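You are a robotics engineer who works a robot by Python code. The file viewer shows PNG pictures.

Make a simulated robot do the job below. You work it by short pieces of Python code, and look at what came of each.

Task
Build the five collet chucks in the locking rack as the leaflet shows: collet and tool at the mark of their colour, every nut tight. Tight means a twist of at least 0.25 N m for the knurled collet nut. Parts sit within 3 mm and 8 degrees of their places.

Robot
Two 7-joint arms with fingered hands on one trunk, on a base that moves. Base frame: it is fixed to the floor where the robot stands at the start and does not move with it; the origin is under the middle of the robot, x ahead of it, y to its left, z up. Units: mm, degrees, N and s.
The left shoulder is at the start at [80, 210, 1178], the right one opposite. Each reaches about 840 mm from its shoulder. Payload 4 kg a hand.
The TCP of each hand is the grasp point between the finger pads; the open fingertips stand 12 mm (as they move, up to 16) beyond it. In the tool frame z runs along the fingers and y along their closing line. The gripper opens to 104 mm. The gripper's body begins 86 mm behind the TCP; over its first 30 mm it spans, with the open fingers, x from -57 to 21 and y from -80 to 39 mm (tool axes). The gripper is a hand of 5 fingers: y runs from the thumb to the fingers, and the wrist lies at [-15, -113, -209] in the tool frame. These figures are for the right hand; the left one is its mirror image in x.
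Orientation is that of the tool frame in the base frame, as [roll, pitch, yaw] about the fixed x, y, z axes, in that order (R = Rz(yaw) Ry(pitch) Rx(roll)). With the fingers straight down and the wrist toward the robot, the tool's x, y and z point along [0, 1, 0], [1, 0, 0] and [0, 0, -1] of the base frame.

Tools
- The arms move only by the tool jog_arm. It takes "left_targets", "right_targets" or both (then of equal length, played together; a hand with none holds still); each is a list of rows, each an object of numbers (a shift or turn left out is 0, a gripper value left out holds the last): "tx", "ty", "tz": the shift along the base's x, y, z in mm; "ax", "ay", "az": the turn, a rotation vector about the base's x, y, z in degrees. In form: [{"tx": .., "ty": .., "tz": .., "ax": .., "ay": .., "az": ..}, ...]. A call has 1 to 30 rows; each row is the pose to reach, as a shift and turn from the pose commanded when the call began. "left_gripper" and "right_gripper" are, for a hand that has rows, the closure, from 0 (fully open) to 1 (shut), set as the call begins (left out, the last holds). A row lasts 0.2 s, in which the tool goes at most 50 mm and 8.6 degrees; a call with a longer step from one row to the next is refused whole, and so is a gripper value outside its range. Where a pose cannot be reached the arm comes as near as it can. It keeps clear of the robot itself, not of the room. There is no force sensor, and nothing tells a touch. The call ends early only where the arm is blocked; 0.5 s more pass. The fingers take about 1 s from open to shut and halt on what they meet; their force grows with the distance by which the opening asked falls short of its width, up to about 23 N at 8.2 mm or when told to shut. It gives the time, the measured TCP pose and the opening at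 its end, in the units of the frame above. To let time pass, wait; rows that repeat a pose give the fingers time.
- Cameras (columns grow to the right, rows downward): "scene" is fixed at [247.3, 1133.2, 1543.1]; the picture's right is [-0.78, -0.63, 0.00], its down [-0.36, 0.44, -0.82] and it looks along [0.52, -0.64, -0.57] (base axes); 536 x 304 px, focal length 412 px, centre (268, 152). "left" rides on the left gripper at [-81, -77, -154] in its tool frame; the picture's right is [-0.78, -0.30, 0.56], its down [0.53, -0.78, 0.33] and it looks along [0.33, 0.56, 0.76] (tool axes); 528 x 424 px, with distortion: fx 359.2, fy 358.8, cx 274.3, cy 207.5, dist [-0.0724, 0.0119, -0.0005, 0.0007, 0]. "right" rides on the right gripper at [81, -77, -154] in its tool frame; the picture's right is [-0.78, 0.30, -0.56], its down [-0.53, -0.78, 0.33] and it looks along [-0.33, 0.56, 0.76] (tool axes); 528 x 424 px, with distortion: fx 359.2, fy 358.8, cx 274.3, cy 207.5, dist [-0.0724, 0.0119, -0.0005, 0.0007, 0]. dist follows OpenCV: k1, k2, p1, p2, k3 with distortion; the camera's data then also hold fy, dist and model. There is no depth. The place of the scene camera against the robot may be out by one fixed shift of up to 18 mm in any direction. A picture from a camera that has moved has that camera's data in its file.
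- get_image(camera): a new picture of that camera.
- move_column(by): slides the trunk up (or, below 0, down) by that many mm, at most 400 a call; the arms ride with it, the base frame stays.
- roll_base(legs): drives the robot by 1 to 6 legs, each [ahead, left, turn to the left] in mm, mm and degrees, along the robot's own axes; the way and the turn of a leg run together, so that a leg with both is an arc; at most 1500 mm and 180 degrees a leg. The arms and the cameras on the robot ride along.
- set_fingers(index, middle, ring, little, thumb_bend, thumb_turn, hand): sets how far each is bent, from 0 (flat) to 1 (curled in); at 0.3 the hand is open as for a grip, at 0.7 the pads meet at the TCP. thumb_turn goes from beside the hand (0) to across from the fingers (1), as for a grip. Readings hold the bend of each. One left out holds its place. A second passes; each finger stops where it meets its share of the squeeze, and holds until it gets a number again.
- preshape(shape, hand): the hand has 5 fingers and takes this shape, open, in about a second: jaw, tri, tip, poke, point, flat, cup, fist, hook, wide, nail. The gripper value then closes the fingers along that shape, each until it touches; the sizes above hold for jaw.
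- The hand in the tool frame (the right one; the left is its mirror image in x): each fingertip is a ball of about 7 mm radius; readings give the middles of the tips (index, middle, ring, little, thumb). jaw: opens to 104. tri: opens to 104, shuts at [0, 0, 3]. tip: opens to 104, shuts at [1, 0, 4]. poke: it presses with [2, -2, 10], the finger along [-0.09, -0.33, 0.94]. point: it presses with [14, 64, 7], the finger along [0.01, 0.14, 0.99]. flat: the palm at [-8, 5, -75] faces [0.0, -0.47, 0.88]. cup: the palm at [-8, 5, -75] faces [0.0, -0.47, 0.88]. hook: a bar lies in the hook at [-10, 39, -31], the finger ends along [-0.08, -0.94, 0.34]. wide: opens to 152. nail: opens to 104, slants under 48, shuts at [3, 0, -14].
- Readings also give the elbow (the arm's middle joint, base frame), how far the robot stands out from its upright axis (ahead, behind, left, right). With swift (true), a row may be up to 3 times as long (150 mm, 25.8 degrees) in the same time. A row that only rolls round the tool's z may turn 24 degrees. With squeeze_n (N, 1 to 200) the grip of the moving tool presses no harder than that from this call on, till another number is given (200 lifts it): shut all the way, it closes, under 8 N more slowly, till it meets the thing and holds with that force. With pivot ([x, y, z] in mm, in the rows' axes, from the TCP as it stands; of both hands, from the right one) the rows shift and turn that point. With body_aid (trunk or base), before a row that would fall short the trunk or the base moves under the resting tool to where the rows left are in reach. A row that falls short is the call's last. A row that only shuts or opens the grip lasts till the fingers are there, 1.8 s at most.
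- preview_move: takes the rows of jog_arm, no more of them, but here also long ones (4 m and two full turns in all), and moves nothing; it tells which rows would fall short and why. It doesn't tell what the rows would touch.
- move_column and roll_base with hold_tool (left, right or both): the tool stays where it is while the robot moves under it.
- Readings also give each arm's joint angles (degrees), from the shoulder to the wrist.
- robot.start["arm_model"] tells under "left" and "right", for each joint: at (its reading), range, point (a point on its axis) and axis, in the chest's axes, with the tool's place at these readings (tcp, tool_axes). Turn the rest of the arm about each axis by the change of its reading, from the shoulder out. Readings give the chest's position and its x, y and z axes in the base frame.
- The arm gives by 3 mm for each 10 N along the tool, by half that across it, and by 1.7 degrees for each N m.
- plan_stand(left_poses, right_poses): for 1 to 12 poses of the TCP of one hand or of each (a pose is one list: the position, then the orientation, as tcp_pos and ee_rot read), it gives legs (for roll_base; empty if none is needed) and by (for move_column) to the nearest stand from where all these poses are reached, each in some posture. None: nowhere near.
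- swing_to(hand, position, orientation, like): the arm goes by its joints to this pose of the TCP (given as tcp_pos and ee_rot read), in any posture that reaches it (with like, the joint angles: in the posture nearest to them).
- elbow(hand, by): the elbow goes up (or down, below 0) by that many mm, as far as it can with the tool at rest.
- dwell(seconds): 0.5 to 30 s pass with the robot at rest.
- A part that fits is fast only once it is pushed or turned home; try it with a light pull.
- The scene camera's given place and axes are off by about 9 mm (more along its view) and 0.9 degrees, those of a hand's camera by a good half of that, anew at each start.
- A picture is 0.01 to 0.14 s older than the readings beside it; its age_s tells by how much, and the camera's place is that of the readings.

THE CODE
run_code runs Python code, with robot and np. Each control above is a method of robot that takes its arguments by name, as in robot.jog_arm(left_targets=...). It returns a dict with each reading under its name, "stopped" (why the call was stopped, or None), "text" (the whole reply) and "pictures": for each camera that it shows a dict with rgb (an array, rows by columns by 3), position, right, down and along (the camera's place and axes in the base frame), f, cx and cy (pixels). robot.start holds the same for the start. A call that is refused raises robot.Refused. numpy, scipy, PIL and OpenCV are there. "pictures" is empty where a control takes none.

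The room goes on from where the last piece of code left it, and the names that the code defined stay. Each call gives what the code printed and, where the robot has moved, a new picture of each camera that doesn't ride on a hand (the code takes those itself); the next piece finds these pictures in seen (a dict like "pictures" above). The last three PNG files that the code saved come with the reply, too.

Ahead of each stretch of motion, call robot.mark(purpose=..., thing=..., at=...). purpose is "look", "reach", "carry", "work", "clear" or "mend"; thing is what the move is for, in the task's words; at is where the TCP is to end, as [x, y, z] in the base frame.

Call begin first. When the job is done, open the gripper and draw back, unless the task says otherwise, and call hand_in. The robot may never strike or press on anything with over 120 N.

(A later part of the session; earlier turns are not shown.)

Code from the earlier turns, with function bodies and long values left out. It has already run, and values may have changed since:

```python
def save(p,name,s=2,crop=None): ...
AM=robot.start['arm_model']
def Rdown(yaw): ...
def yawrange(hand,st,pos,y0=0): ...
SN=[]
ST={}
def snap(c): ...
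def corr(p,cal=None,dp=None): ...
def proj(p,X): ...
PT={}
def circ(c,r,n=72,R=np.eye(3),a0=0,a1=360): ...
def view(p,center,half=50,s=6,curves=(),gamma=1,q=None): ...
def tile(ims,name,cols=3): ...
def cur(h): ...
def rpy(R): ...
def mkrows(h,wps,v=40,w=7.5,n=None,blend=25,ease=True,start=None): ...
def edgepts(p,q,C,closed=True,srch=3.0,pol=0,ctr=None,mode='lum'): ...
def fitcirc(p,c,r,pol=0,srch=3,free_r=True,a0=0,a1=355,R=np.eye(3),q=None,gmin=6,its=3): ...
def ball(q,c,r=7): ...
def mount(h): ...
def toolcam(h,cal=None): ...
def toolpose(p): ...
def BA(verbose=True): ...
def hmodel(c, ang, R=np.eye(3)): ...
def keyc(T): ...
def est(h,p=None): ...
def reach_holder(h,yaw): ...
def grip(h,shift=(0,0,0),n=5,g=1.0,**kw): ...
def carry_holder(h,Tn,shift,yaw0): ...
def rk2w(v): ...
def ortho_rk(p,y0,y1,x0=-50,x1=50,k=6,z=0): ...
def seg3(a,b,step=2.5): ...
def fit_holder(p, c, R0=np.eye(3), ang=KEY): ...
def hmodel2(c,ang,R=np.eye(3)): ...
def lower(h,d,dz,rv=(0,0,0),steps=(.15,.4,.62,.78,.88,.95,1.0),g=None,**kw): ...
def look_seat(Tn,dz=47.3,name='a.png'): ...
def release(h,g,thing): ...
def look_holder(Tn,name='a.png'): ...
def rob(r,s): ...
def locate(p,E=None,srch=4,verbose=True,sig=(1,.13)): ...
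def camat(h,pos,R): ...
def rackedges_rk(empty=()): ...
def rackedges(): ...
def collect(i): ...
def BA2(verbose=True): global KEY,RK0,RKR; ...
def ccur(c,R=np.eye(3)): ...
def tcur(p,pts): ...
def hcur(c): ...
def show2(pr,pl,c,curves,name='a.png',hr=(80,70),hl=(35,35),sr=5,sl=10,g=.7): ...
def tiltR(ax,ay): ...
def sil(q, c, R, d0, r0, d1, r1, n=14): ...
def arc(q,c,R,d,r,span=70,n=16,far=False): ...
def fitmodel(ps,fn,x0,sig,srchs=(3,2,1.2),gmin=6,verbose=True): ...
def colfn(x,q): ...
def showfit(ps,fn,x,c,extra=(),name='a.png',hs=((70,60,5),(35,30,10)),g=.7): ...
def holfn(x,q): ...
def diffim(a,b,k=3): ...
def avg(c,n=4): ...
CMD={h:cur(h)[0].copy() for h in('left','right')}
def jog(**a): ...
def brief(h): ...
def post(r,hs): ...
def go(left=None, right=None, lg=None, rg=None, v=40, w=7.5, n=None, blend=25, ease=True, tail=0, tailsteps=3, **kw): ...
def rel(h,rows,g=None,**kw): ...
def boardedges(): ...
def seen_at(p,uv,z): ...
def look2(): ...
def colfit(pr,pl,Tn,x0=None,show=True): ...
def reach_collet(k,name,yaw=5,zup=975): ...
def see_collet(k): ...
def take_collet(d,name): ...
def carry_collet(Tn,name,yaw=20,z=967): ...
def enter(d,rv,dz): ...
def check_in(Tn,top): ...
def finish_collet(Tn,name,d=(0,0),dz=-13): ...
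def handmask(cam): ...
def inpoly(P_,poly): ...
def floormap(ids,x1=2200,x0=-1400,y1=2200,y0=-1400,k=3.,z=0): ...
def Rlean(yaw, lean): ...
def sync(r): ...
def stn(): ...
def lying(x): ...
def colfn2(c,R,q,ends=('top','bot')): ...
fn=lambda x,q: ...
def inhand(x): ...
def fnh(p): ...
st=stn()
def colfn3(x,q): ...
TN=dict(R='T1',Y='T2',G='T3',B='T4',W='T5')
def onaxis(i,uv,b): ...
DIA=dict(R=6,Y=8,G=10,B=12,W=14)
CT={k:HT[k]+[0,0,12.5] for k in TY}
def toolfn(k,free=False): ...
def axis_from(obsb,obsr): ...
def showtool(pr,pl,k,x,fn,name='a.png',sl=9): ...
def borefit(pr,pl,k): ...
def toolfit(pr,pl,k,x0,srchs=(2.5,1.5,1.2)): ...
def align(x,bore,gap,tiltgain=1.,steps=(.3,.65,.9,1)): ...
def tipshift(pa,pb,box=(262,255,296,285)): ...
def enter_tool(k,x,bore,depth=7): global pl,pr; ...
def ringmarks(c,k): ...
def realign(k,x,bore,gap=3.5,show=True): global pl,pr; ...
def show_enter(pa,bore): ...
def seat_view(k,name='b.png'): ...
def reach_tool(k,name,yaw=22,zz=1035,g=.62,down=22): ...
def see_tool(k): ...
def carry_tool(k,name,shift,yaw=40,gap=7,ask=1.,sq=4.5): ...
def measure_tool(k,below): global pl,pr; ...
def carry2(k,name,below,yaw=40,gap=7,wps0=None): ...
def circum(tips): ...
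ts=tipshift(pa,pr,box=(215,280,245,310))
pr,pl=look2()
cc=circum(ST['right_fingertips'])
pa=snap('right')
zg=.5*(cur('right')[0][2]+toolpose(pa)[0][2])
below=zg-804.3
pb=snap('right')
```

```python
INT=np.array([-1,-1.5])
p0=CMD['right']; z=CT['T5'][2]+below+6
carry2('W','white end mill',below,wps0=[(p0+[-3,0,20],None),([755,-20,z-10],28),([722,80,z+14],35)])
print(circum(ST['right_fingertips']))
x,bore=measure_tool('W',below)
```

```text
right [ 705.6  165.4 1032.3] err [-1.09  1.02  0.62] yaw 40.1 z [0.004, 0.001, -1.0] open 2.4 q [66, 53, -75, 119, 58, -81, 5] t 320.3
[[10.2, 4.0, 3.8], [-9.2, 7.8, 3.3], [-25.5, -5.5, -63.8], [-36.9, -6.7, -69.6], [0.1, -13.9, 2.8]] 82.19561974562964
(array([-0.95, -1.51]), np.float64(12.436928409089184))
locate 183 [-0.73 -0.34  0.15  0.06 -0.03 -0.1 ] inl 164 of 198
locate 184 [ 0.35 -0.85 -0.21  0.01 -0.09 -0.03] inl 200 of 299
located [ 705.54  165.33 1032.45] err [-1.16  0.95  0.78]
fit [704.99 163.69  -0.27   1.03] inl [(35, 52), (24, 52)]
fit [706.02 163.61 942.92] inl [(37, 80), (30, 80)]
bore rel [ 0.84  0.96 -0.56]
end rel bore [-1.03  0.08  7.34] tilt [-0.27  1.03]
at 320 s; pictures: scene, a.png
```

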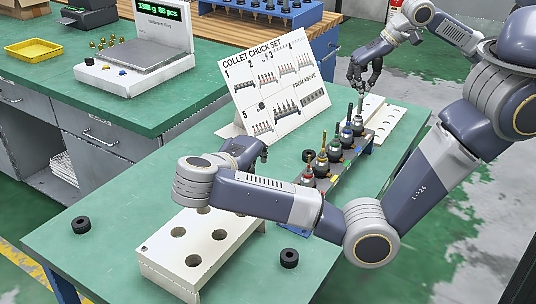

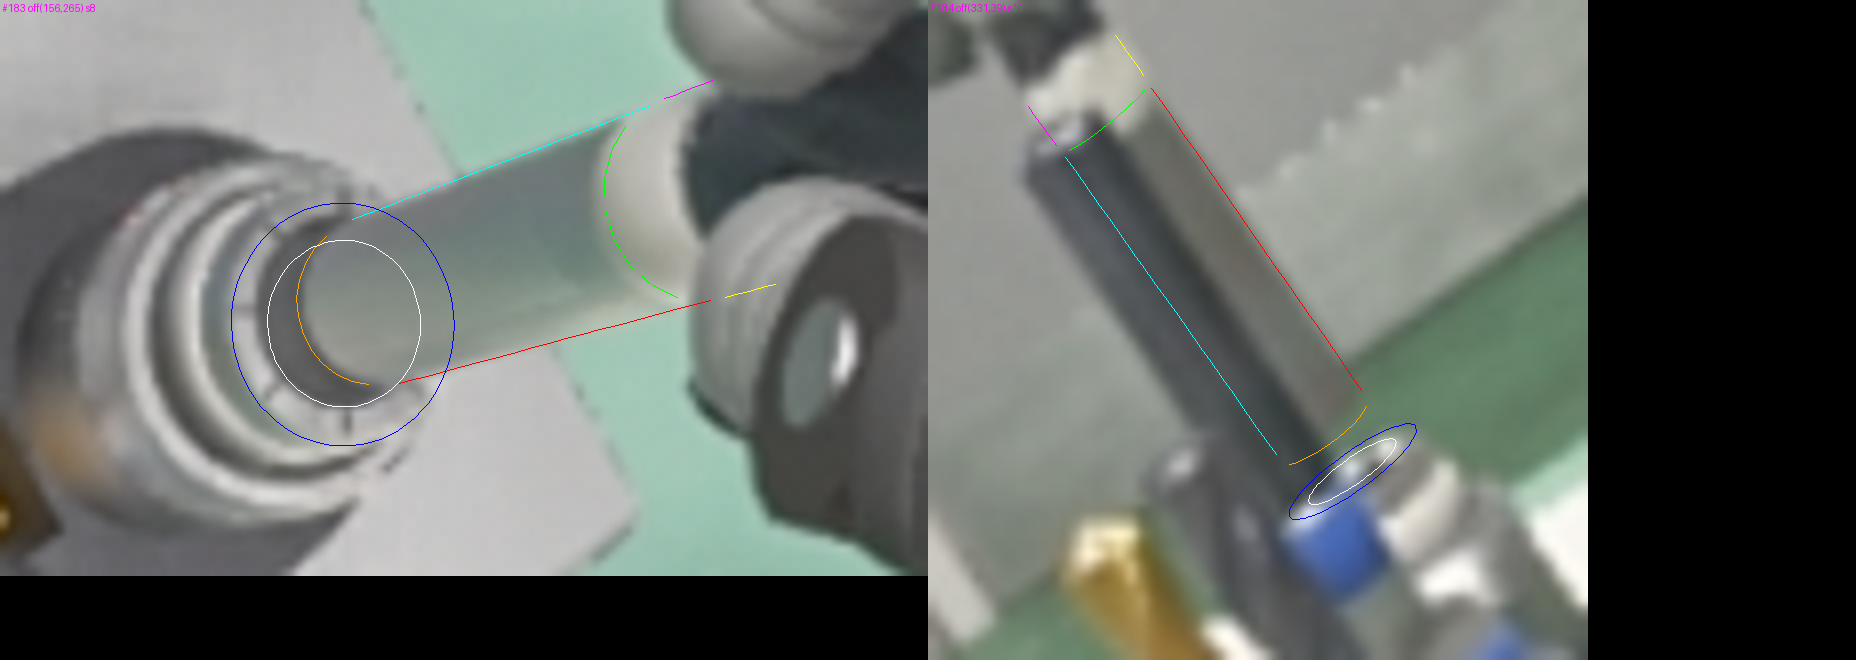

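```python
pa=pr; CT['T5']=(bore+CT['T5'])/2
enter_tool('W',x,bore); show_enter(pa,bore)
```

```text
right [ 705.   163.4 1019.2] err [-2.52 -0.92  1.86] yaw 40.1 z [0.004, 0.001, -1.0] open 2.4 q [68, 51, -77, 118, 56, -80, 3] t 321.6
[[10.2, 4.0, 3.8], [-9.2, 7.8, 3.3], [-25.5, -5.5, -63.8], [-36.9, -6.7, -69.6], [0.1, -13.9, 2.8]]
locate 185 [-0.33 -1.07  0.18 -0.02 -0.06 -0.01] inl 154 of 194
locate 186 [ 0.43 -0.83 -0.26  0.02 -0.11 -0.04] inl 178 of 297
located [ 705.71  164.26 1018.72] err [-1.8  -0.06  1.38]
tip shift px (array([0.  , 0.25]), 0.98)
at 322 s; pictures: scene, a.png
```

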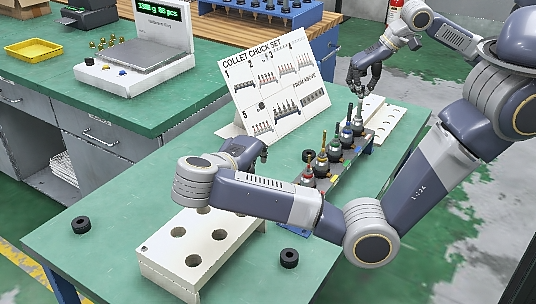

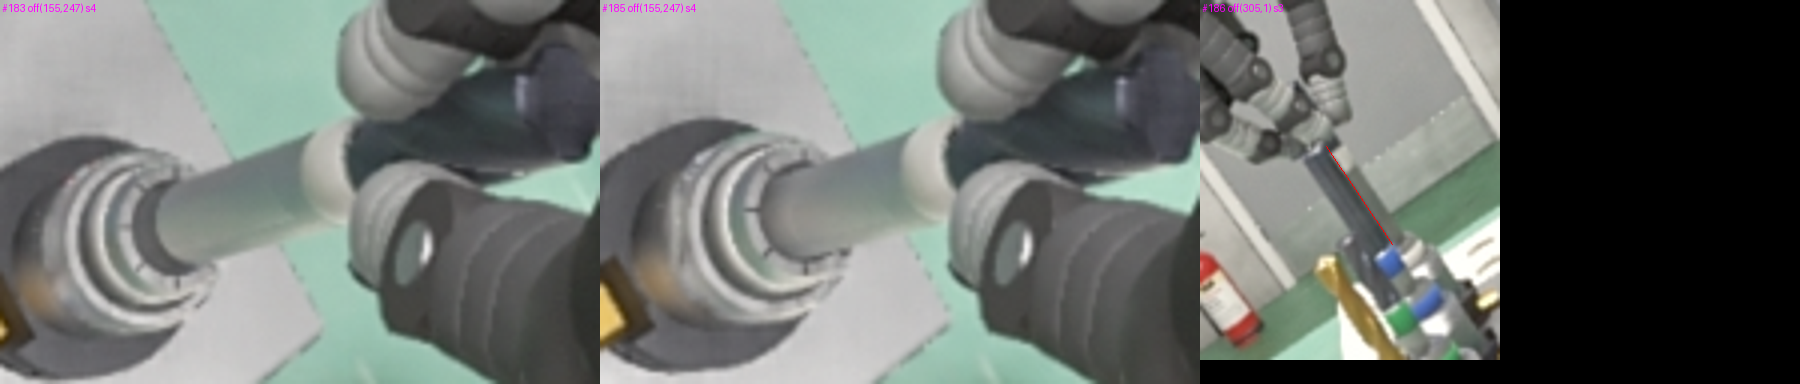

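```python
pa=pr
rel('right',[(0.2,0,-6),(0.4,0,-14),(0.5,0,-22),(0.5,0,-28.5),(0.5,0,-32.5)]); print(ST['right_fingertips'])
pr=snap('right'); ts=tipshift(pa,pr); print(ts)
if np.abs(ts[0]).max()<2:
    release('right',.5,'white end mill')
pr,pl=look2(); seat_view('W')
save(pr,'a.png',2.5); save(pl,'c.png',2.5)
```

```text
right [706.  165.3 986.9] err [-2.02  0.98  2.06] yaw 40.1 z [0.003, 0.002, -1.0] open 2.4 q [71, 48, -83, 116, 52, -75, 1] t 323.0
[[10.2, 4.0, 3.8], [-9.2, 7.8, 3.3], [-25.5, -5.5, -63.8], [-36.9, -6.7, -69.6], [0.1, -13.9, 2.8]]
(array([ 0.  , -0.25]), 0.94)
right [706.3 165.  986.5] err [-1.72  0.68  1.66] yaw 40.1 z [0.003, 0.002, -1.0] open 52.3 q [71, 48, -83, 116, 52, -75, 0] t 324.7
locate 188 [ 0.24  0.33 -0.31  0.1   0.01 -0.04] inl 139 of 179
locate 189 [ 0.39 -0.92 -0.4   0.01 -0.1  -0.04] inl 181 of 298
located [707.12 164.81 985.13] err [-0.9   0.49  0.29]
at 325 s; pictures: scene, b.png, a.png, c.png
```

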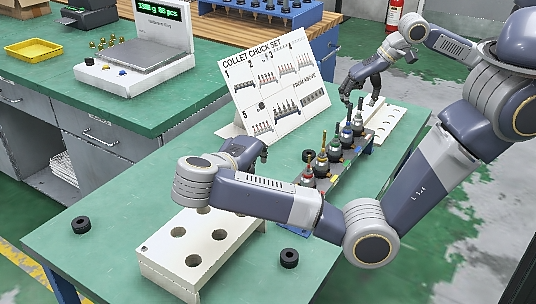

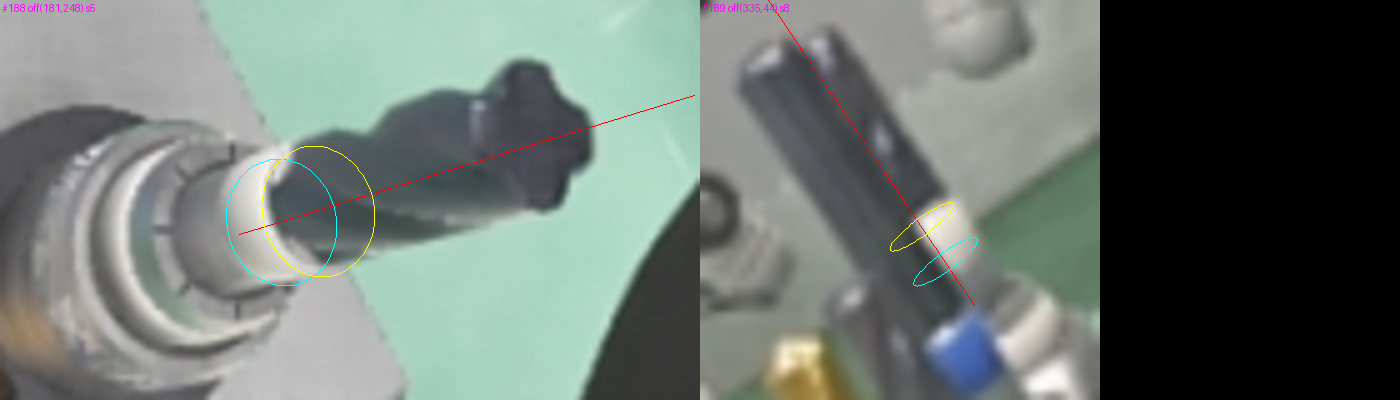

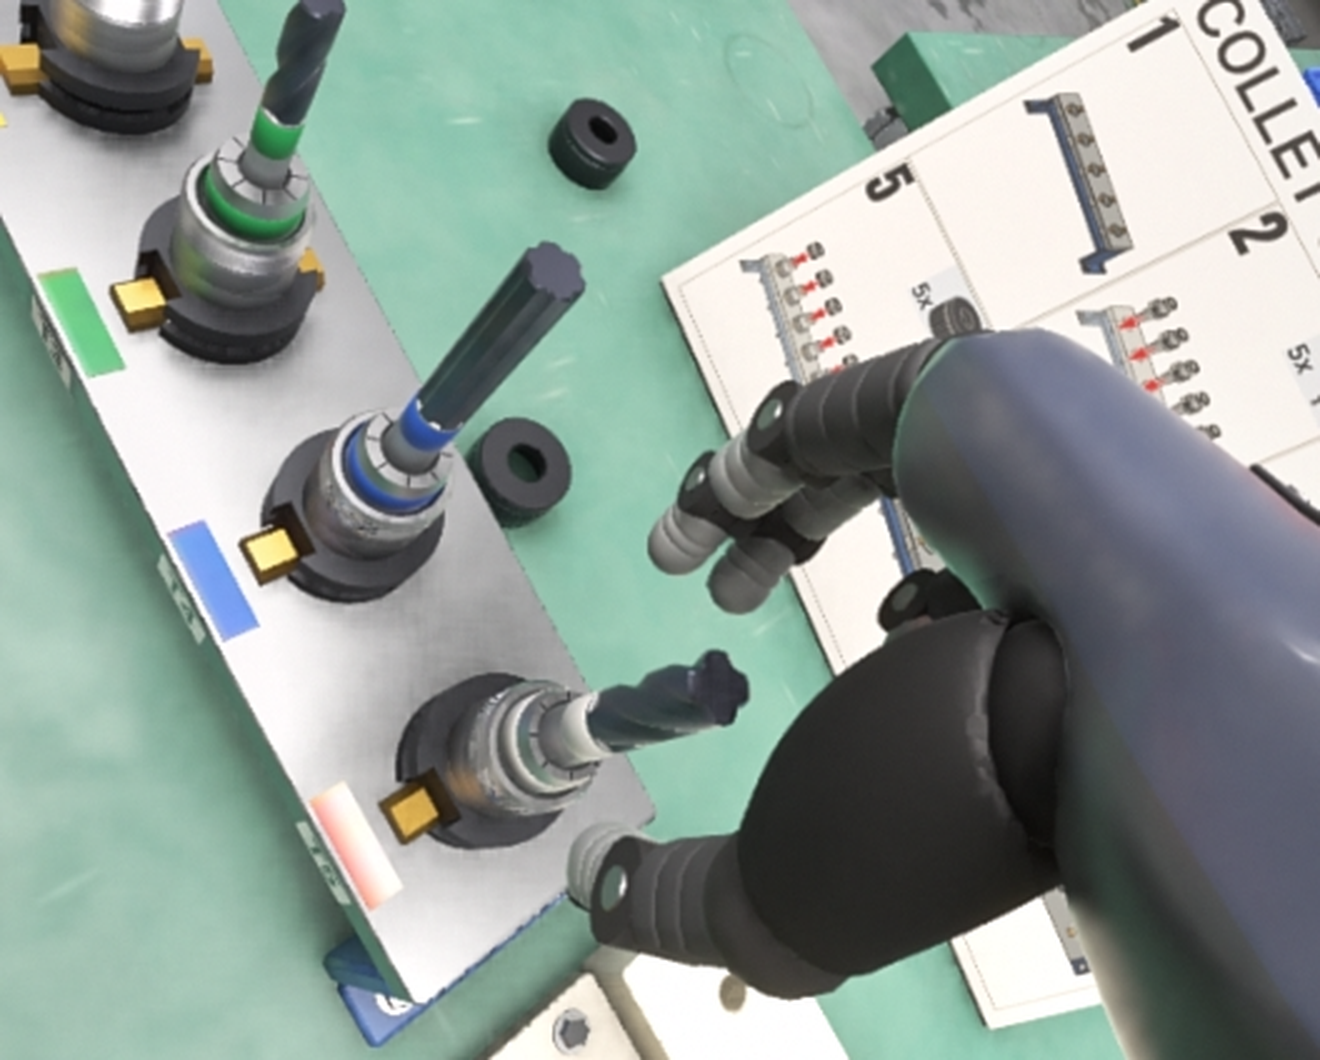

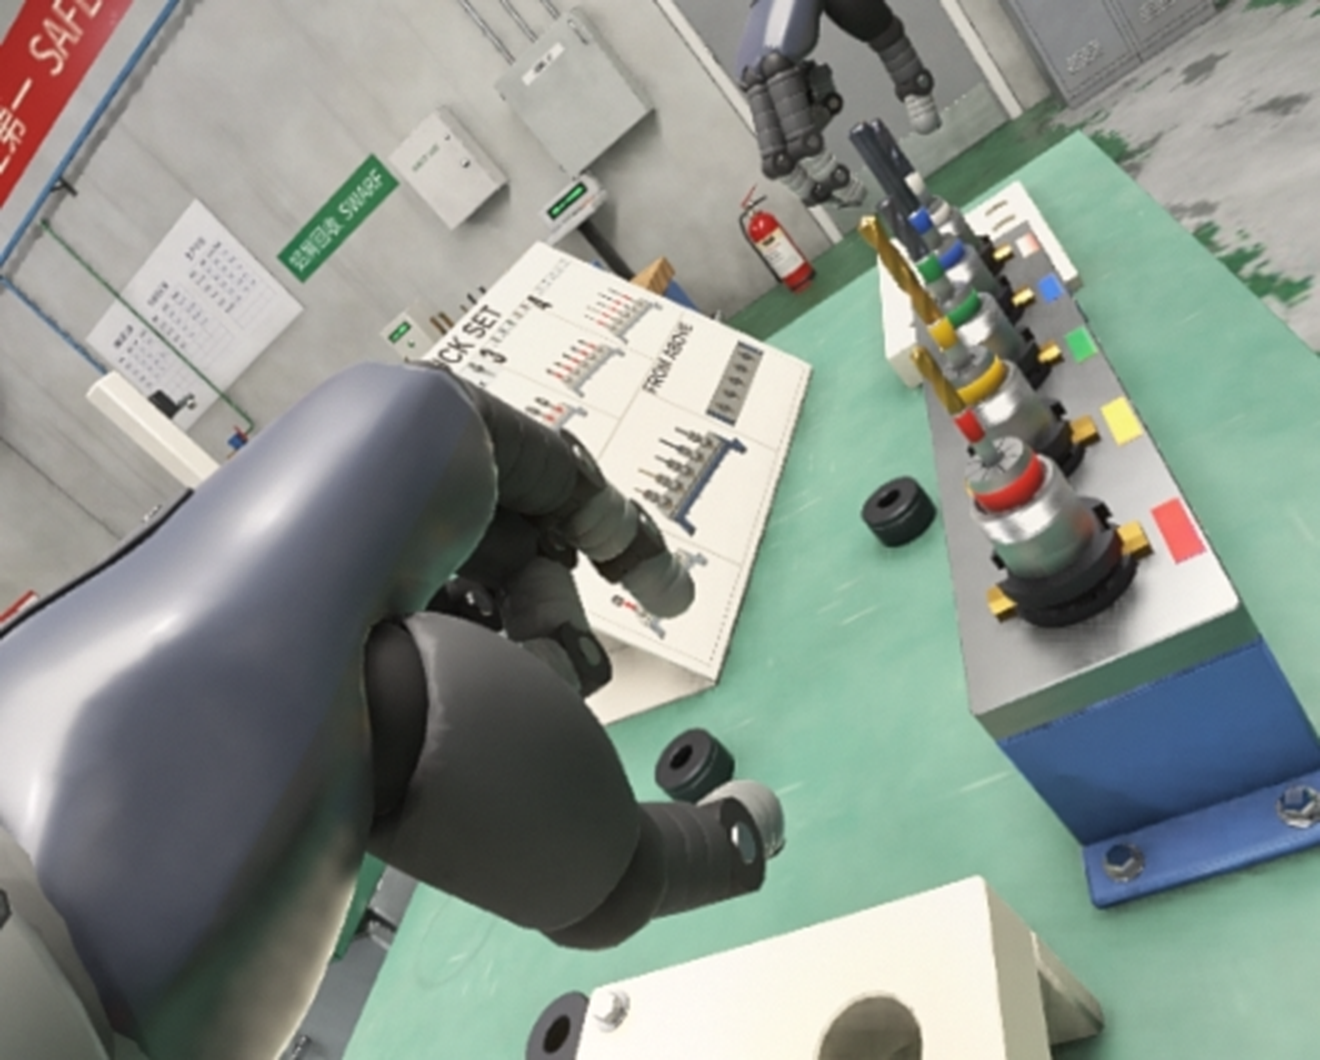

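```python
tp,tR=toolpose(pr); q=corr(pl)
v=tR.T@(np.array(q['position'])-tp); az=np.arctan2(v[1],v[0]); print('view azimuth in tool',np.degrees(az),v)
s=np.array([-np.sin(az),np.cos(az),0])
cv=[tp+np.array([s*r+[0,0,10],s*r+[0,0,-130]])@tR.T for r in(0,71,-71,60,-60)]+[tp+np.array([s*80+[0,0,z],-s*80+[0,0,z]])@tR.T for z in(-50,-75,-100)]
tile([view(pl,tp+[0,0,45],(80,70),7,cv,.7)],'a.png')
print(ST['right_fingertips']); print({k:v for k,v in ST.items() if k not in('text',)}.keys())
print({k:PT[k] for k in PT if k.startswith('n')})
```

```text
view azimuth in tool 28.307198636083204 [ 505.89  272.48 -110.37]
[[8.8, 32.9, 4.6], [-8.4, 33.0, 3.8], [-24.4, -6.5, -56.3], [-36.6, -7.3, -63.0], [-0.4, -34.1, 2.7]]
dict_keys(['stopped', 't', 'left_tcp_pos', 'left_ee_rot', 'left_opening', 'left_shape', 'left_bend', 'left_fingertips', 'left_joint angles', 'left_elbow', 'right_tcp_pos', 'right_ee_rot', 'right_opening', 'right_shape', 'right_bend', 'right_fingertips', 'right_joint angles', 'right_elbow', 'trunk travel left (down, up)', 'robot x, y, heading', 'stands out', 'chest position', 'chest axes', 'arm_model', "right joints allow a turn about the tool's z of", "left joints allow a turn about the tool's z of"])
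{'nA': array([923.27, 427.06, 822.9 ]), 'nB': array([951.26, 581.47, 822.83]), 'nC': array([1060.27,  858.19,  822.85]), 'nD': array([608.21, 617.46, 822.9 ]), 'nE': array([800.49, 261.49, 822.8 ])}
at 325 s; pictures: a.png
```

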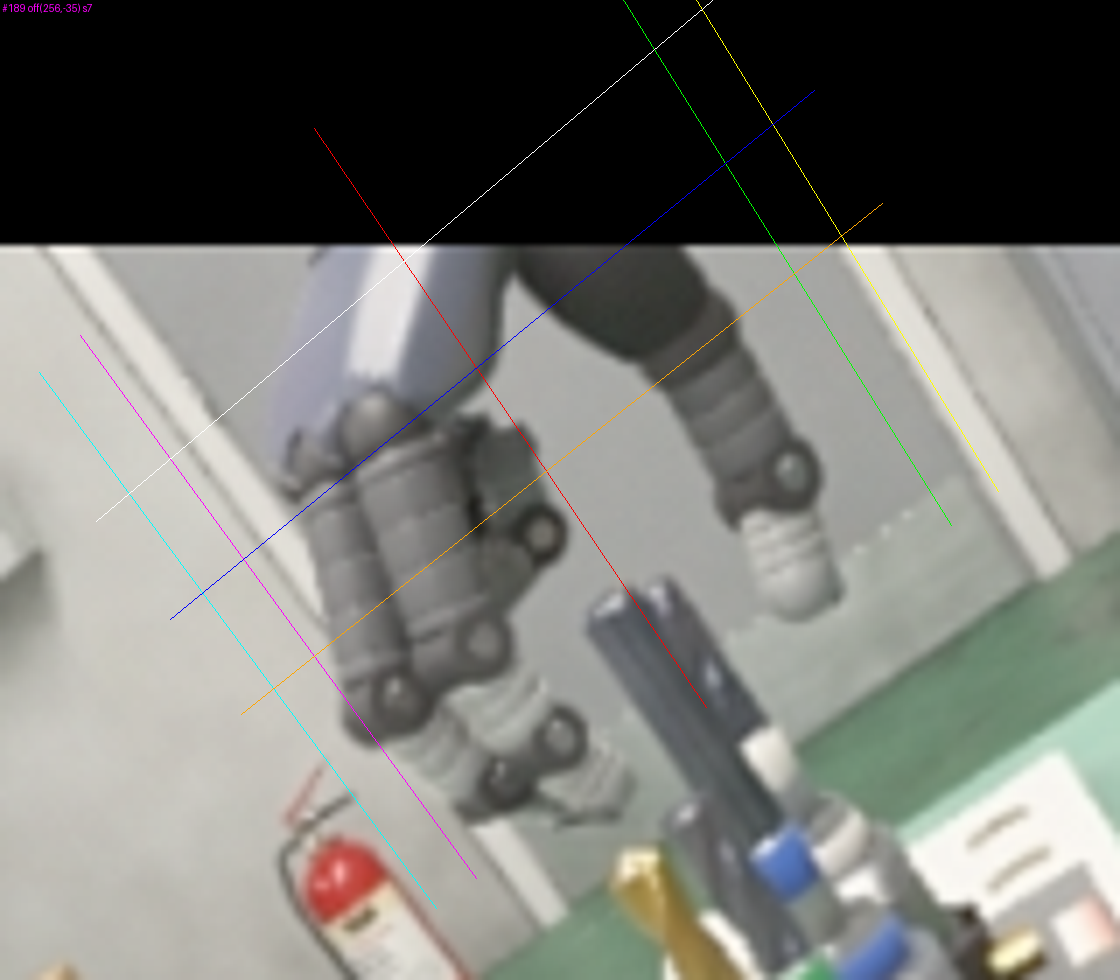

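```python
def prev(h,wps,v=140,w=24):
    rows=mkrows(h,wps,v,w,None,10,False,(CMD[h],cur(h)[1]))
    r=robot.preview_move(**{h+'_targets':rows}); print(len(rows),r['text'][:700]); return r
p0=CMD['right']; nE=PT['nE']
for y in(115,125,135):
    prev('right',[([p0[0],p0[1],1030],None),([780,180,1020],80),([nE[0],nE[1],900],y),([nE[0],nE[1],819],y)])
for k in("right joints allow a turn about the tool's z of",'right_joint angles','chest position','trunk travel left (down, up)'): print(k,ST[k])
print(AM['right']['range'])
for T in CT: print(T,yawrange('right',st,np.r_[CT[T][:2],948],40),yawrange('left',st,np.r_[CT[T][:2],948],-40))
for n in 'ABDE': print(n,yawrange('right',st,np.r_[PT['n'+n][:2],819],50),yawrange('left',st,np.r_[PT['n'+n][:2],819],-10))
```

```text
4 every row is in reach
right fingertips at the last pose, as now bent (base frame): [[777.0, 287.0, 815.0], [792.0, 294.0, 816.0], [824.0, 265.0, 876.0], [836.0, 270.0, 882.0], [813.0, 230.0, 817.0]]
5 every row is in reach
right fingertips at the last pose, as now bent (base frame): [[773.0, 283.0, 815.0], [786.0, 293.0, 816.0], [823.0, 270.0, 876.0], [834.0, 276.0, 882.0], [818.0, 233.0, 817.0]]
5 every row is in reach
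right fingertips at the last pose, as now bent (base frame): [[769.0, 278.0, 815.0], [781.0, 290.0, 816.0], [821.0, 274.0, 876.0], [831.0, 282.0, 882.0], [823.0, 237.0, 817.0]]
right joints allow a turn about the tool's z of [70.0, -190.0]
right_joint angles [70.9, 47.5, -82.8, 116.3, 51.8, -75.1, 0.5]
chest position [257.2, 297.9, 1273.3]
trunk travel left (down, up) [-650.0, 190.0]
[[-107.0, 107.0], [-66.0, 124.0], [-147.0, 147.0], [2.0, 147.0], [-164.0, 164.0], [-115.0, 115.0], [-172.0, 172.0]]
T1 ([-100, 180], array([-21.,  31., -33.,  91.,   4., -82.,  22.])) ([-200, 200], array([-10.,  12.,  15., 111.,  25., -97., -42.]))
T2 ([-140, 200], array([-10.,  22., -32., 102.,   6., -84.,  10.])) ([-200, 180], array([-21.,  13.,  10., 110.,  18., -91., -29.]))
T3 ([-160, 200], array([  2.,  14., -28., 110.,  11., -85.,  -4.])) ([-200, 160], array([-31.,  18.,   5., 103.,  11., -86., -18.]))
T4 ([-180, 200], array([ 14.,  10., -23., 114.,  18., -88., -19.])) ([-200, 130], array([-38.,  25.,   1.,  94.,   5., -82.,  -7.]))
T5 ([-190, 200], array([ 25.,  11., -17., 113.,  27., -93., -33.])) ([-150, 80], array([-45.,  33.,  -2.,  81.,   1., -78.,   1.]))
A None ([-40, 40], array([-16.,  47.,  13.,  34.,  -3., -44., -10.]))
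B None ([-10, 40], array([  3.,  60.,  17.,  11.,   7., -38., -36.]))
D ([-10, 120], array([-43.,  41., -39.,  50.,   4., -53.,  35.])) ([-200, 200], array([  1., -10.,  26., 104.,  30., -68., -46.]))
E ([-110, 130], array([ 13.,  23., -26.,  72.,  31., -63., -38.])) ([-100, 60], array([-39.,  31.,   6.,  59., -16., -55.,  22.]))
at 325 s; pictures: scene
```

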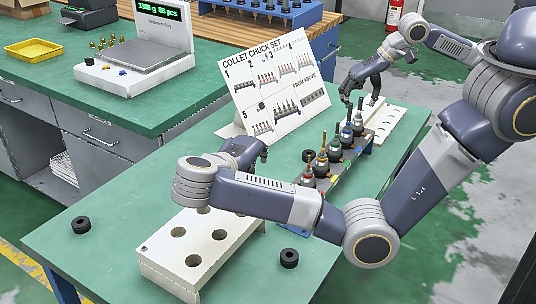

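```python
p0=CMD['right']; nE=PT['nE']; t=np.r_[nE[:2]+[1.2,0],819]
robot.mark(purpose='reach',thing='collet nut',at=t.tolist())
go(right=[([p0[0],p0[1],1032],None),([782,178,1022],68),([t[0],t[1],915],120),([t[0],t[1],866],120)],rg=.45,v=40,blend=22,tail=18)
pr=snap('right'); locate(pr); tp,tR=toolpose(pr); print(tp)
f=fitcirc(pr,nE,19.5,srch=4); g=fitcirc(pr,nE,8.7,srch=4); print(f,g)
tile([view(pr,nE,(90,70),6,[circ(f['c'],f['r']),circ(g['c'],g['r']),circ(nE-[0,0,19],21)],.55)],'a.png'); save(pr,'b.png',2)
```

```text
right [800.6 261.1 848.5] err [-1.09 -0.39  0.5 ] yaw 120.1 z [0.001, -0.005, -1.0] open 57.1 q [15, 60, -70, 35, 94, -82, -103] t 328.5
locate 190 [-0.15  0.02  0.16  0.01  0.01 -0.01] inl 65 of 69
[801.72 261.93 848.58]
{'c': array([800.7 , 261.74, 822.8 ]), 'r': np.float64(20.786083074713943), 'uv': array([242.68, 285.13]), 'inl': np.float64(0.81)} {'c': array([801.06, 261.77, 822.8 ]), 'r': np.float64(8.82744962567648), 'uv': array([243.06, 285.66]), 'inl': np.float64(0.9)}
at 329 s; pictures: scene, a.png, b.png
```

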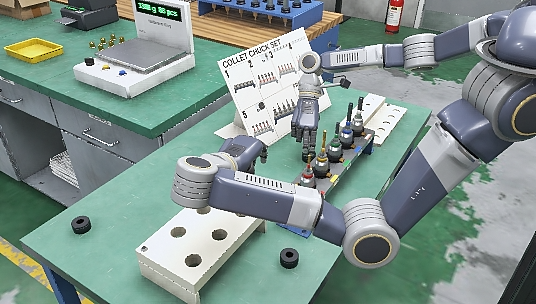

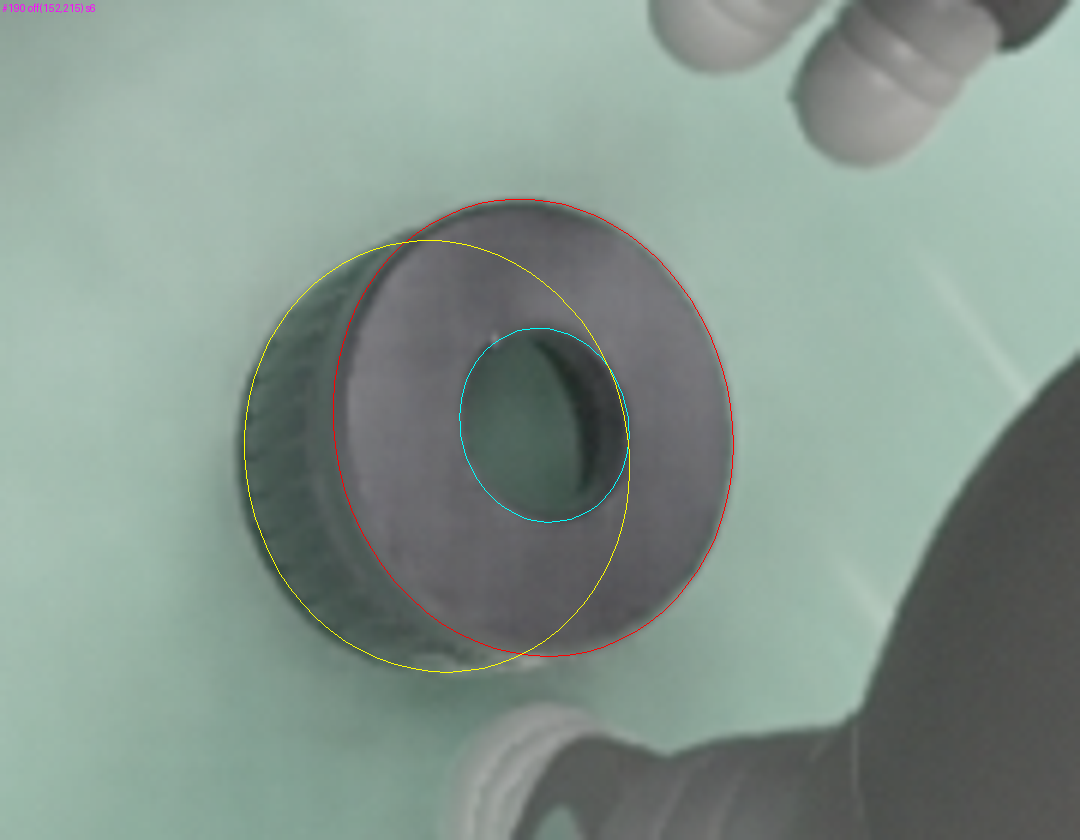

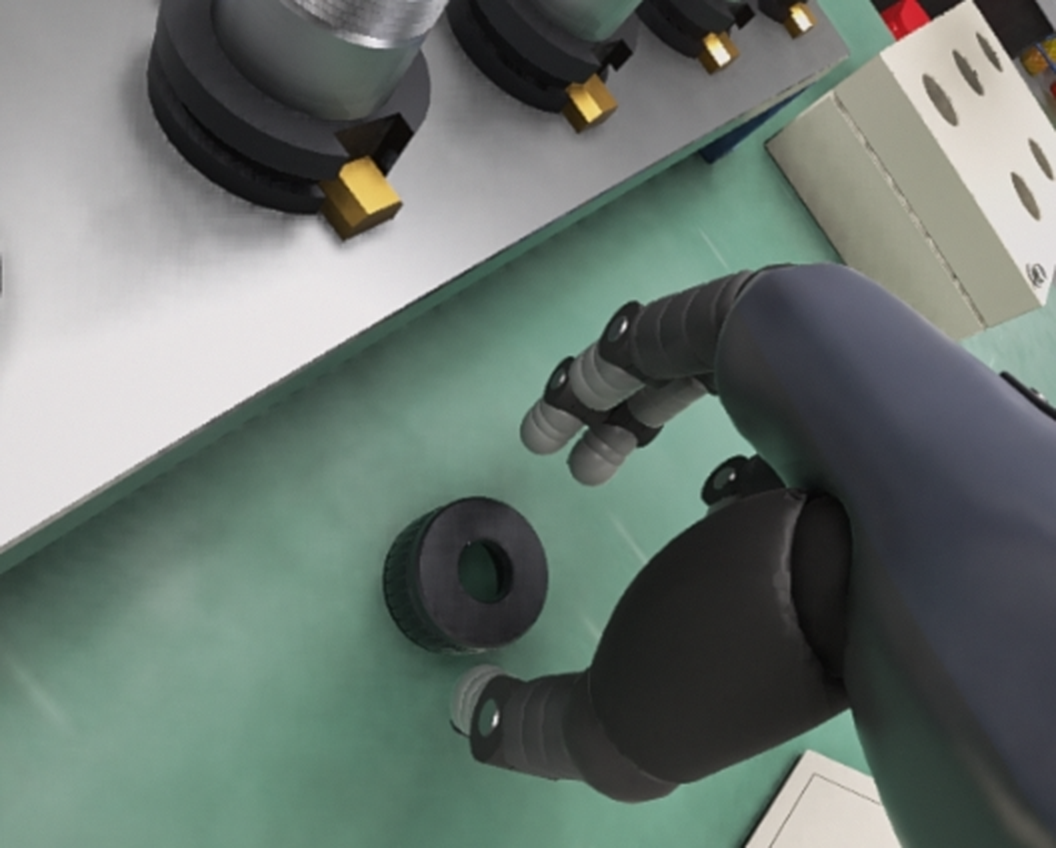

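```python
def nutfn(x,q,H=20):
    R=tiltR(*x[3:5]); c=x[:3]
    return [circ(c,8.8,40,R),arc(q,c,R,0,19.9,75,24),arc(q,c,R,1,21,75,24,far=True),arc(q,c,R,H-1,21,60,16)]+sil(q,c,R,2,21,H-2,21,6)
for d in(5,6,7,8):
    C=arc(corr(pr),g['c'],np.eye(3),d,8.8,45,16,far=True); e,n,gg=edgepts(pr,corr(pr),C,srch=3); print(d,((e-proj(corr(pr),C))*n).sum(1).mean())
c=(f['c']+g['c'])/2; d=c-tp; print(d)
lower('right',d,818.8-tp[2])
rel('right',[(0,0,0)],g=1.0,squeeze_n=10); print(ST['right_fingertips'],circum(ST['right_fingertips']))
pr=snap('right'); pn0=pr; tp,tR=toolpose(pr)
x=fitmodel([pr],nutfn,np.r_[c,0,0],[2,2,.7,1,1]); print('nut in hand',tR.T@(x[:3]-tp))
tile([view(pr,c,(100,80),5,nutfn(x,corr(pr)),.55)],'a.png')
```

```text
5 2.6874999966101427
6 2.476562496879405
7 1.6015624979816243
8 0.7109374991091703
[ -0.85  -0.18 -25.78]
right [798.6 260.5 819. ] err [-2.24 -0.81  0.78] yaw 120.1 z [0.001, -0.005, -1.0] open 57.1 q [12, 59, -69, 29, 94, -80, -107] t 330.4
right [799.1 260.6 818.9] err [-1.74 -0.71  0.68] yaw 120.1 z [0.001, -0.005, -1.0] open 33.5 q [12, 59, -69, 29, 94, -80, -108] t 332.1
[[9.4, 22.4, 3.9], [-9.4, 22.6, 4.0], [-24.3, -7.5, -60.0], [-36.0, -8.0, -66.0], [-0.4, -26.7, 3.1]] (array([-0.25, -1.2 ]), np.float64(25.498921716498206))
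fit [800.18 261.72 824.73   2.39   0.79] inl [(54, 116)]
nut in hand [ 0.52 -1.99 -5.63]
at 332 s; pictures: scene, a.png
```

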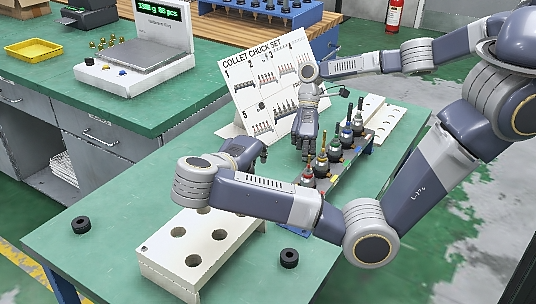

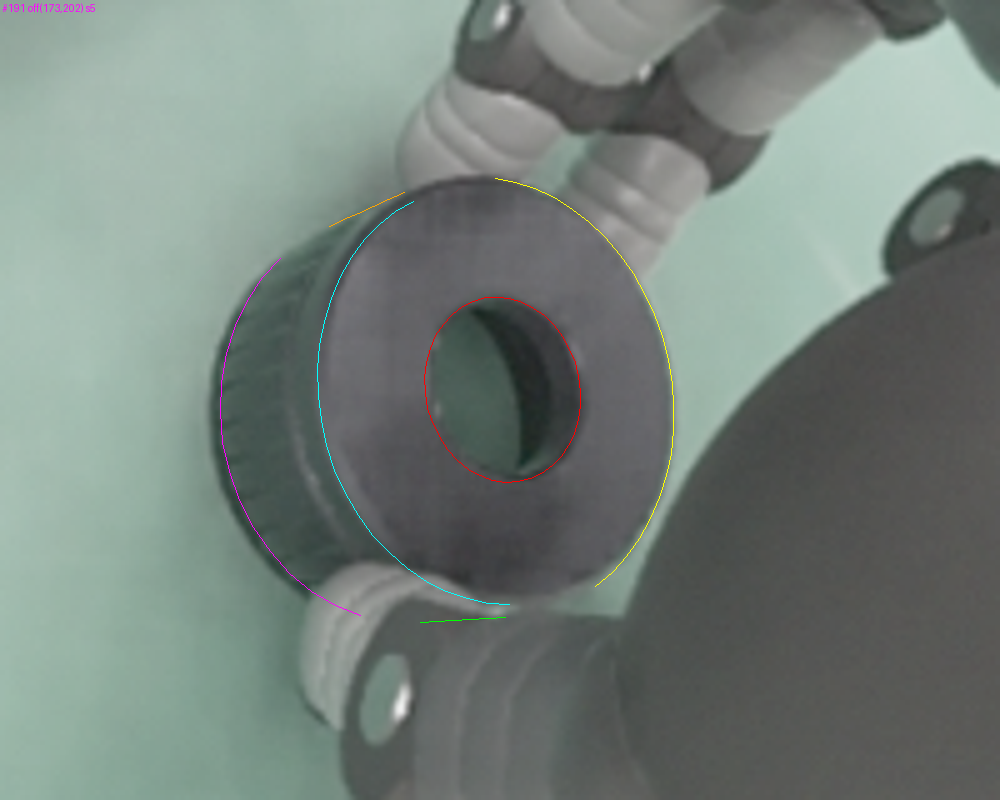

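```python
pl=snap('left'); locate(pl)
ph=[p for p in SN if p['id']==190][0]
def nutfn2(x,q):
    c=x[:3]; R=np.eye(3); H=c[2]-803.8; r,rh,ch=x[3:6]
    return [circ(c,rh,40,R),arc(q,c,R,0,r-ch,75,24),arc(q,c,R,ch*.5,r-ch*.5,75,24,far=True),arc(q,c,R,H-.7,r,60,16)]+sil(q,c,R,2,r,H-2,r,6)
plo=[p for p in SN if p['id']==189][0]
y=fitmodel([ph,plo],nutfn2,[800.5,261.7,824,21,8.8,1],[2,2,3,1,1,.5],gmin=4)
tile([view(ph,y[:3],(60,60),7,nutfn2(y,corr(ph)),.5),view(plo,y[:3],(22,22),19,nutfn2(y,corr(plo)),.5)],'a.png')
tile([view(pl,y[:3],(60,60),7,nutfn2(y,corr(pl)),.5)],'b.png')
```

```text
locate 192 [ 0.31 -0.45  0.04 -0.   -0.1  -0.05] inl 198 of 297
fit [800.86 261.96 822.32  21.34   8.77   0.54] inl [(67, 116), (62, 116)]
at 332 s; pictures: a.png, b.png
```

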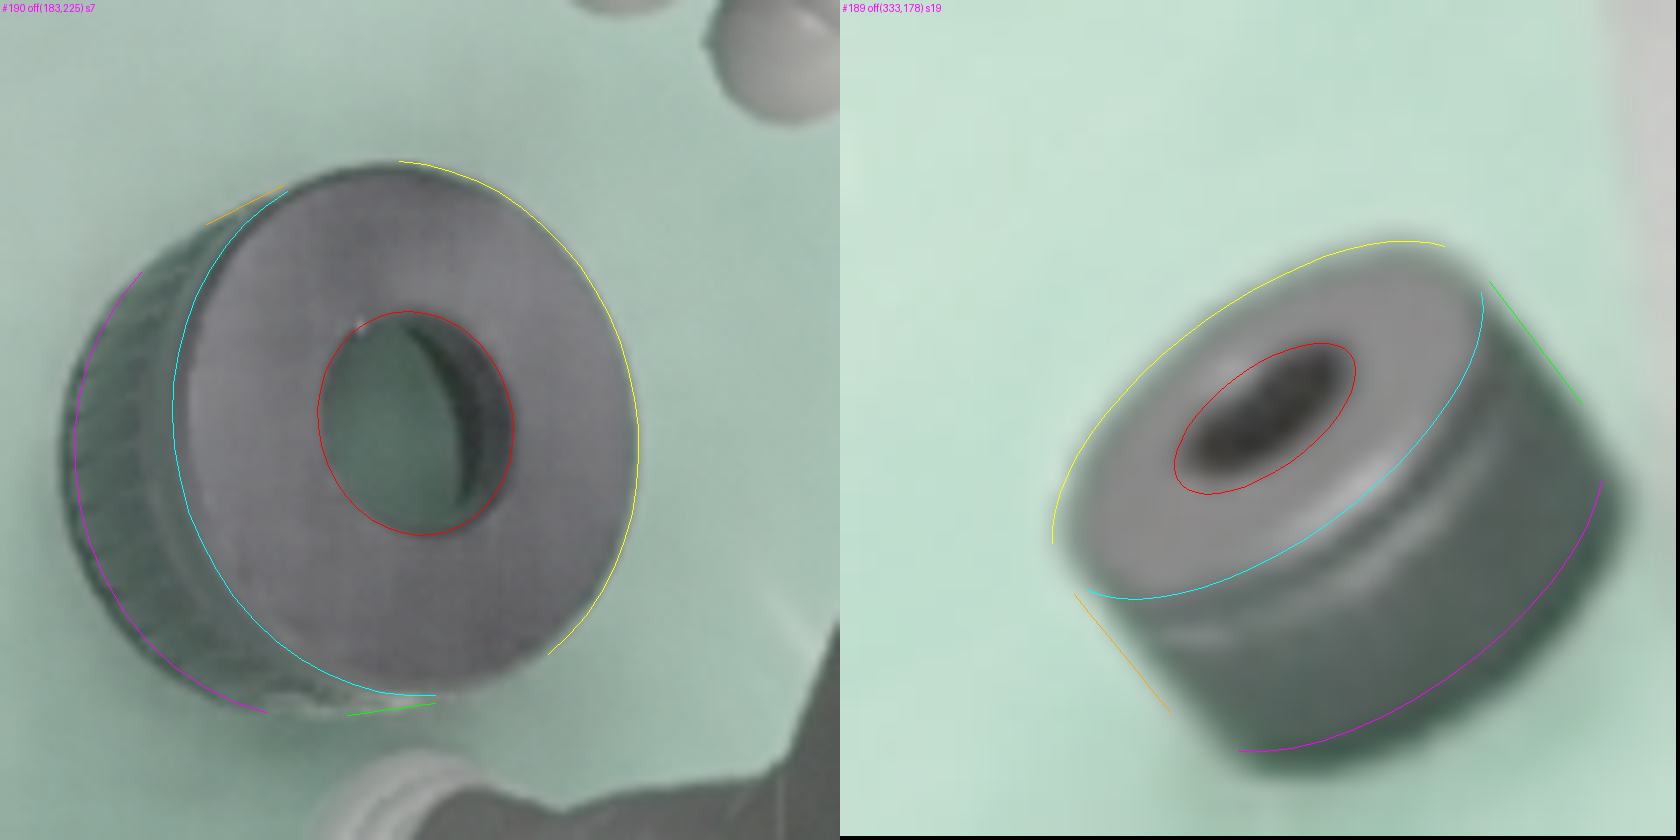

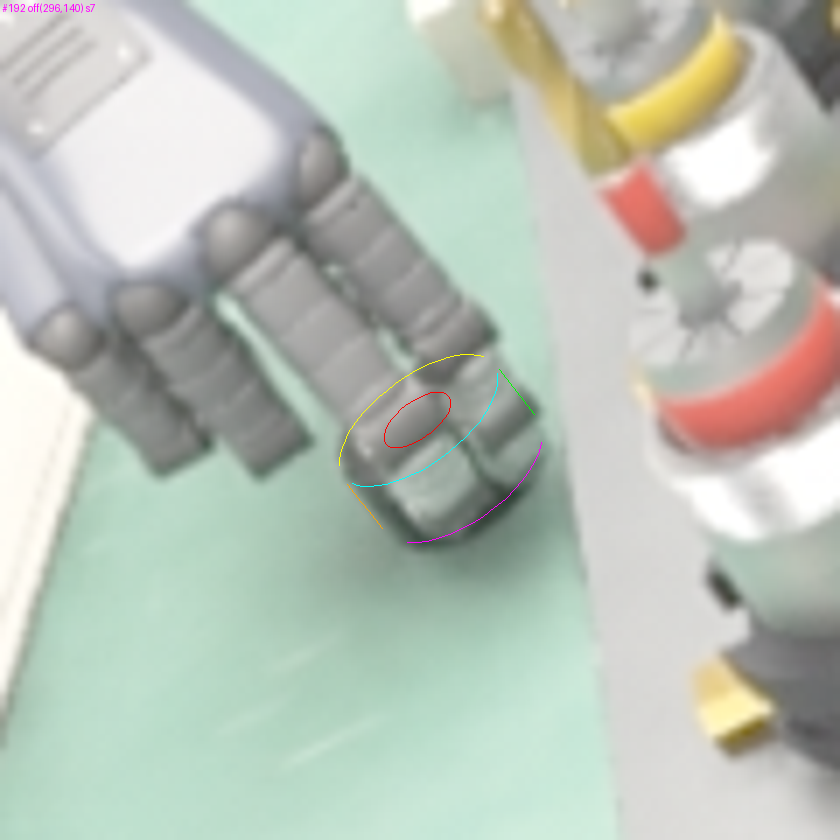

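```python
p0=CMD['right']; c=CT['T5']
for y in(150,170,185):
    prev('right',[([p0[0],p0[1],1000],None),([c[0],c[1],1032],y),([c[0],c[1],950],y)]+[([c[0],c[1],950],y-a) for a in range(20,281,20)])
p188=[p for p in SN if p['id']==188][0]
def seatfit(ps,k):
    c=CT[TN[k]]; r=DIA[k]/2
    def fn(x,q):
        R=tiltR(*x[2:4]); b=np.array([x[0],x[1],c[2]]); return sil(q,b+R[:,2]*50,R,2,r,49,r,30)+[circ(b,10.2,30)]
    return fitmodel(ps,fn,[c[0],c[1],0,0],[1,1,1,1],(2,1.5,1.2),gmin=5)
print(seatfit([p188,plo],'W'),CT['T5'])
```

```text
15 right hand would fall short: row 13, 14, 15 (row 13: joint 6, 7 at its end (1 is at the shoulder); short by 1.0 mm and 42.0 degrees; another posture of the arm reaches the last pose; with body_aid the robot looks for a place from which the rows are in reach)
right fingertips at the last pose, as now bent (base frame): [[697.0, 140.0, 947.0], [682.0, 151.0, 947.0], [690.0, 184.0, 1011.0], [682.0, 192.0, 1017.0], [721.0, 184.0, 948.0]]
16 right hand would fall short: row 14, 15, 16 (row 14: joint 7 at its end (1 is at the shoulder); short by 2.0 mm and 62.0 degrees; another posture of the arm reaches the last pose; with body_aid the robot looks for a place from which the rows are in reach)
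right fingertips at the last pose, as now bent (base frame): [[705.0, 139.0, 947.0], [688.0, 144.0, 947.0], [683.0, 178.0, 1011.0], [673.0, 183.0, 1017.0], [712.0, 188.0, 948.0]]
17 right hand would fall short: row 16, 17 (row 16: joint 6, 7 at its end (1 is at the shoulder); short by 2.0 mm and 53.0 degrees; another posture of the arm reaches the last pose; with body_aid the robot looks for a place from which the rows are in reach)
right fingertips at the last pose, as now bent (base frame): [[711.0, 140.0, 947.0], [693.0, 141.0, 947.0], [680.0, 172.0, 1011.0], [669.0, 174.0, 1017.0], [705.0, 190.0, 948.0]]
fit [705.08 163.93  -0.18   0.43] inl [(51, 90), (38, 90)]
[705.08 163.93  -0.18   0.43] [705.6  163.13 943.2 ]
at 332 s; pictures: scene
```

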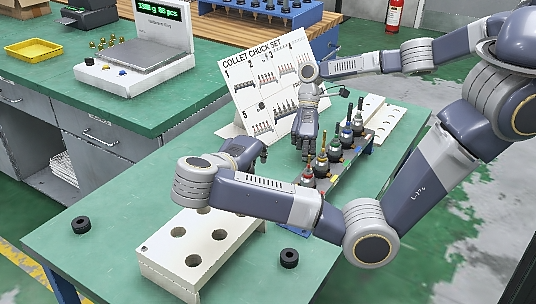

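```python
p0=CMD['right']; AXS={'T5':np.array([705.4,163.6])}; yw=175
NIH=np.array([0,-1.4,-4.0])
t=np.r_[AXS['T5'],0]-Rdown(yw)@NIH*[1,1,0]+[1,0,0]
robot.mark(purpose='carry',thing='collet nut',at=[t[0],t[1],950])
go(right=[([p0[0],p0[1],950],None),([775,222,1036],145),([t[0],t[1],1040],yw)],v=36,blend=30,tail=12)
print(ST['right_fingertips'],circum(ST['right_fingertips']))
pr,pl=look2(); tp,tR=toolpose(pr)
NP=dict(H=22.5,r=20.6,rt=19.2,ru=20.1,rh=8.6)
def nutfn(x,q,P=None):
    P=P or NP; R=tiltR(*x[3:5]); c=x[:3]; H=P['H']
    out=[arc(q,c,R,H-.5,P['r']-.3,65,20)]+sil(q,c,R,7,P['r'],H-2,P['r'],8)
    el=(np.array(q['position'])-c); el=el[2]/np.linalg.norm(el)
    if el>.3: out+=[circ(c,P['rh'],40,R),arc(q,c,R,0,P['rt'],70,20),arc(q,c,R,.6,P['ru']-.3,70,20,far=True)]
    else: out+=[arc(q,c,R,0,P['rt'],60,12,far=el>0)]
    return out
x0=np.r_[tp+tR@NIH,0,0]
tile([view(pr,x0[:3]-[0,0,30],(110,85),5,nutfn(x0,corr(pr)),.55),view(pl,x0[:3]-[0,0,20],(40,40),10,nutfn(x0,corr(pl)),.6)],'a.png')
```

```text
right [ 703.6  161.4 1029.5] err [-1.4  -2.32  1.5 ] yaw 174.7 z [-0.007, 0.001, -1.0] open 33.1 q [32, 88, -96, 71, 119, -108, -127] t 335.8
[[9.4, 22.4, 3.9], [-9.4, 22.6, 4.0], [-25.3, -3.5, -66.3], [-35.8, -5.8, -69.4], [-0.4, -26.7, 3.1]] (array([-0.25, -1.2 ]), np.float64(25.498921716498206))
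locate 193 [ 0.82 -0.55  0.02  0.   -0.06 -0.03] inl 127 of 147
locate 194 [ 0.34 -0.72 -0.07  0.03 -0.1  -0.04] inl 182 of 298
located [ 704.24  162.86 1028.87] err [-0.76 -0.86  0.87]
at 336 s; pictures: scene
```

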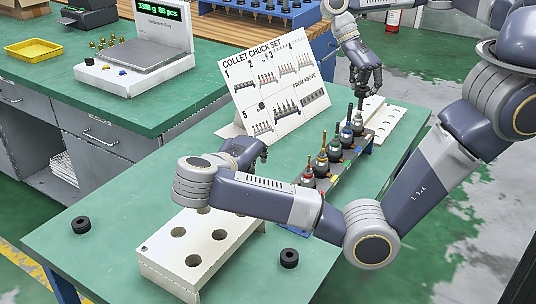

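```python
tile([view(pr,x0[:3]-[0,0,30],(98,80),5,nutfn(x0,corr(pr)),.55),view(pl,x0[:3]-[0,0,20],(40,40),10,nutfn(x0,corr(pl)),.6)],'a.png')
```

```text
at 336 s; pictures: a.png
```

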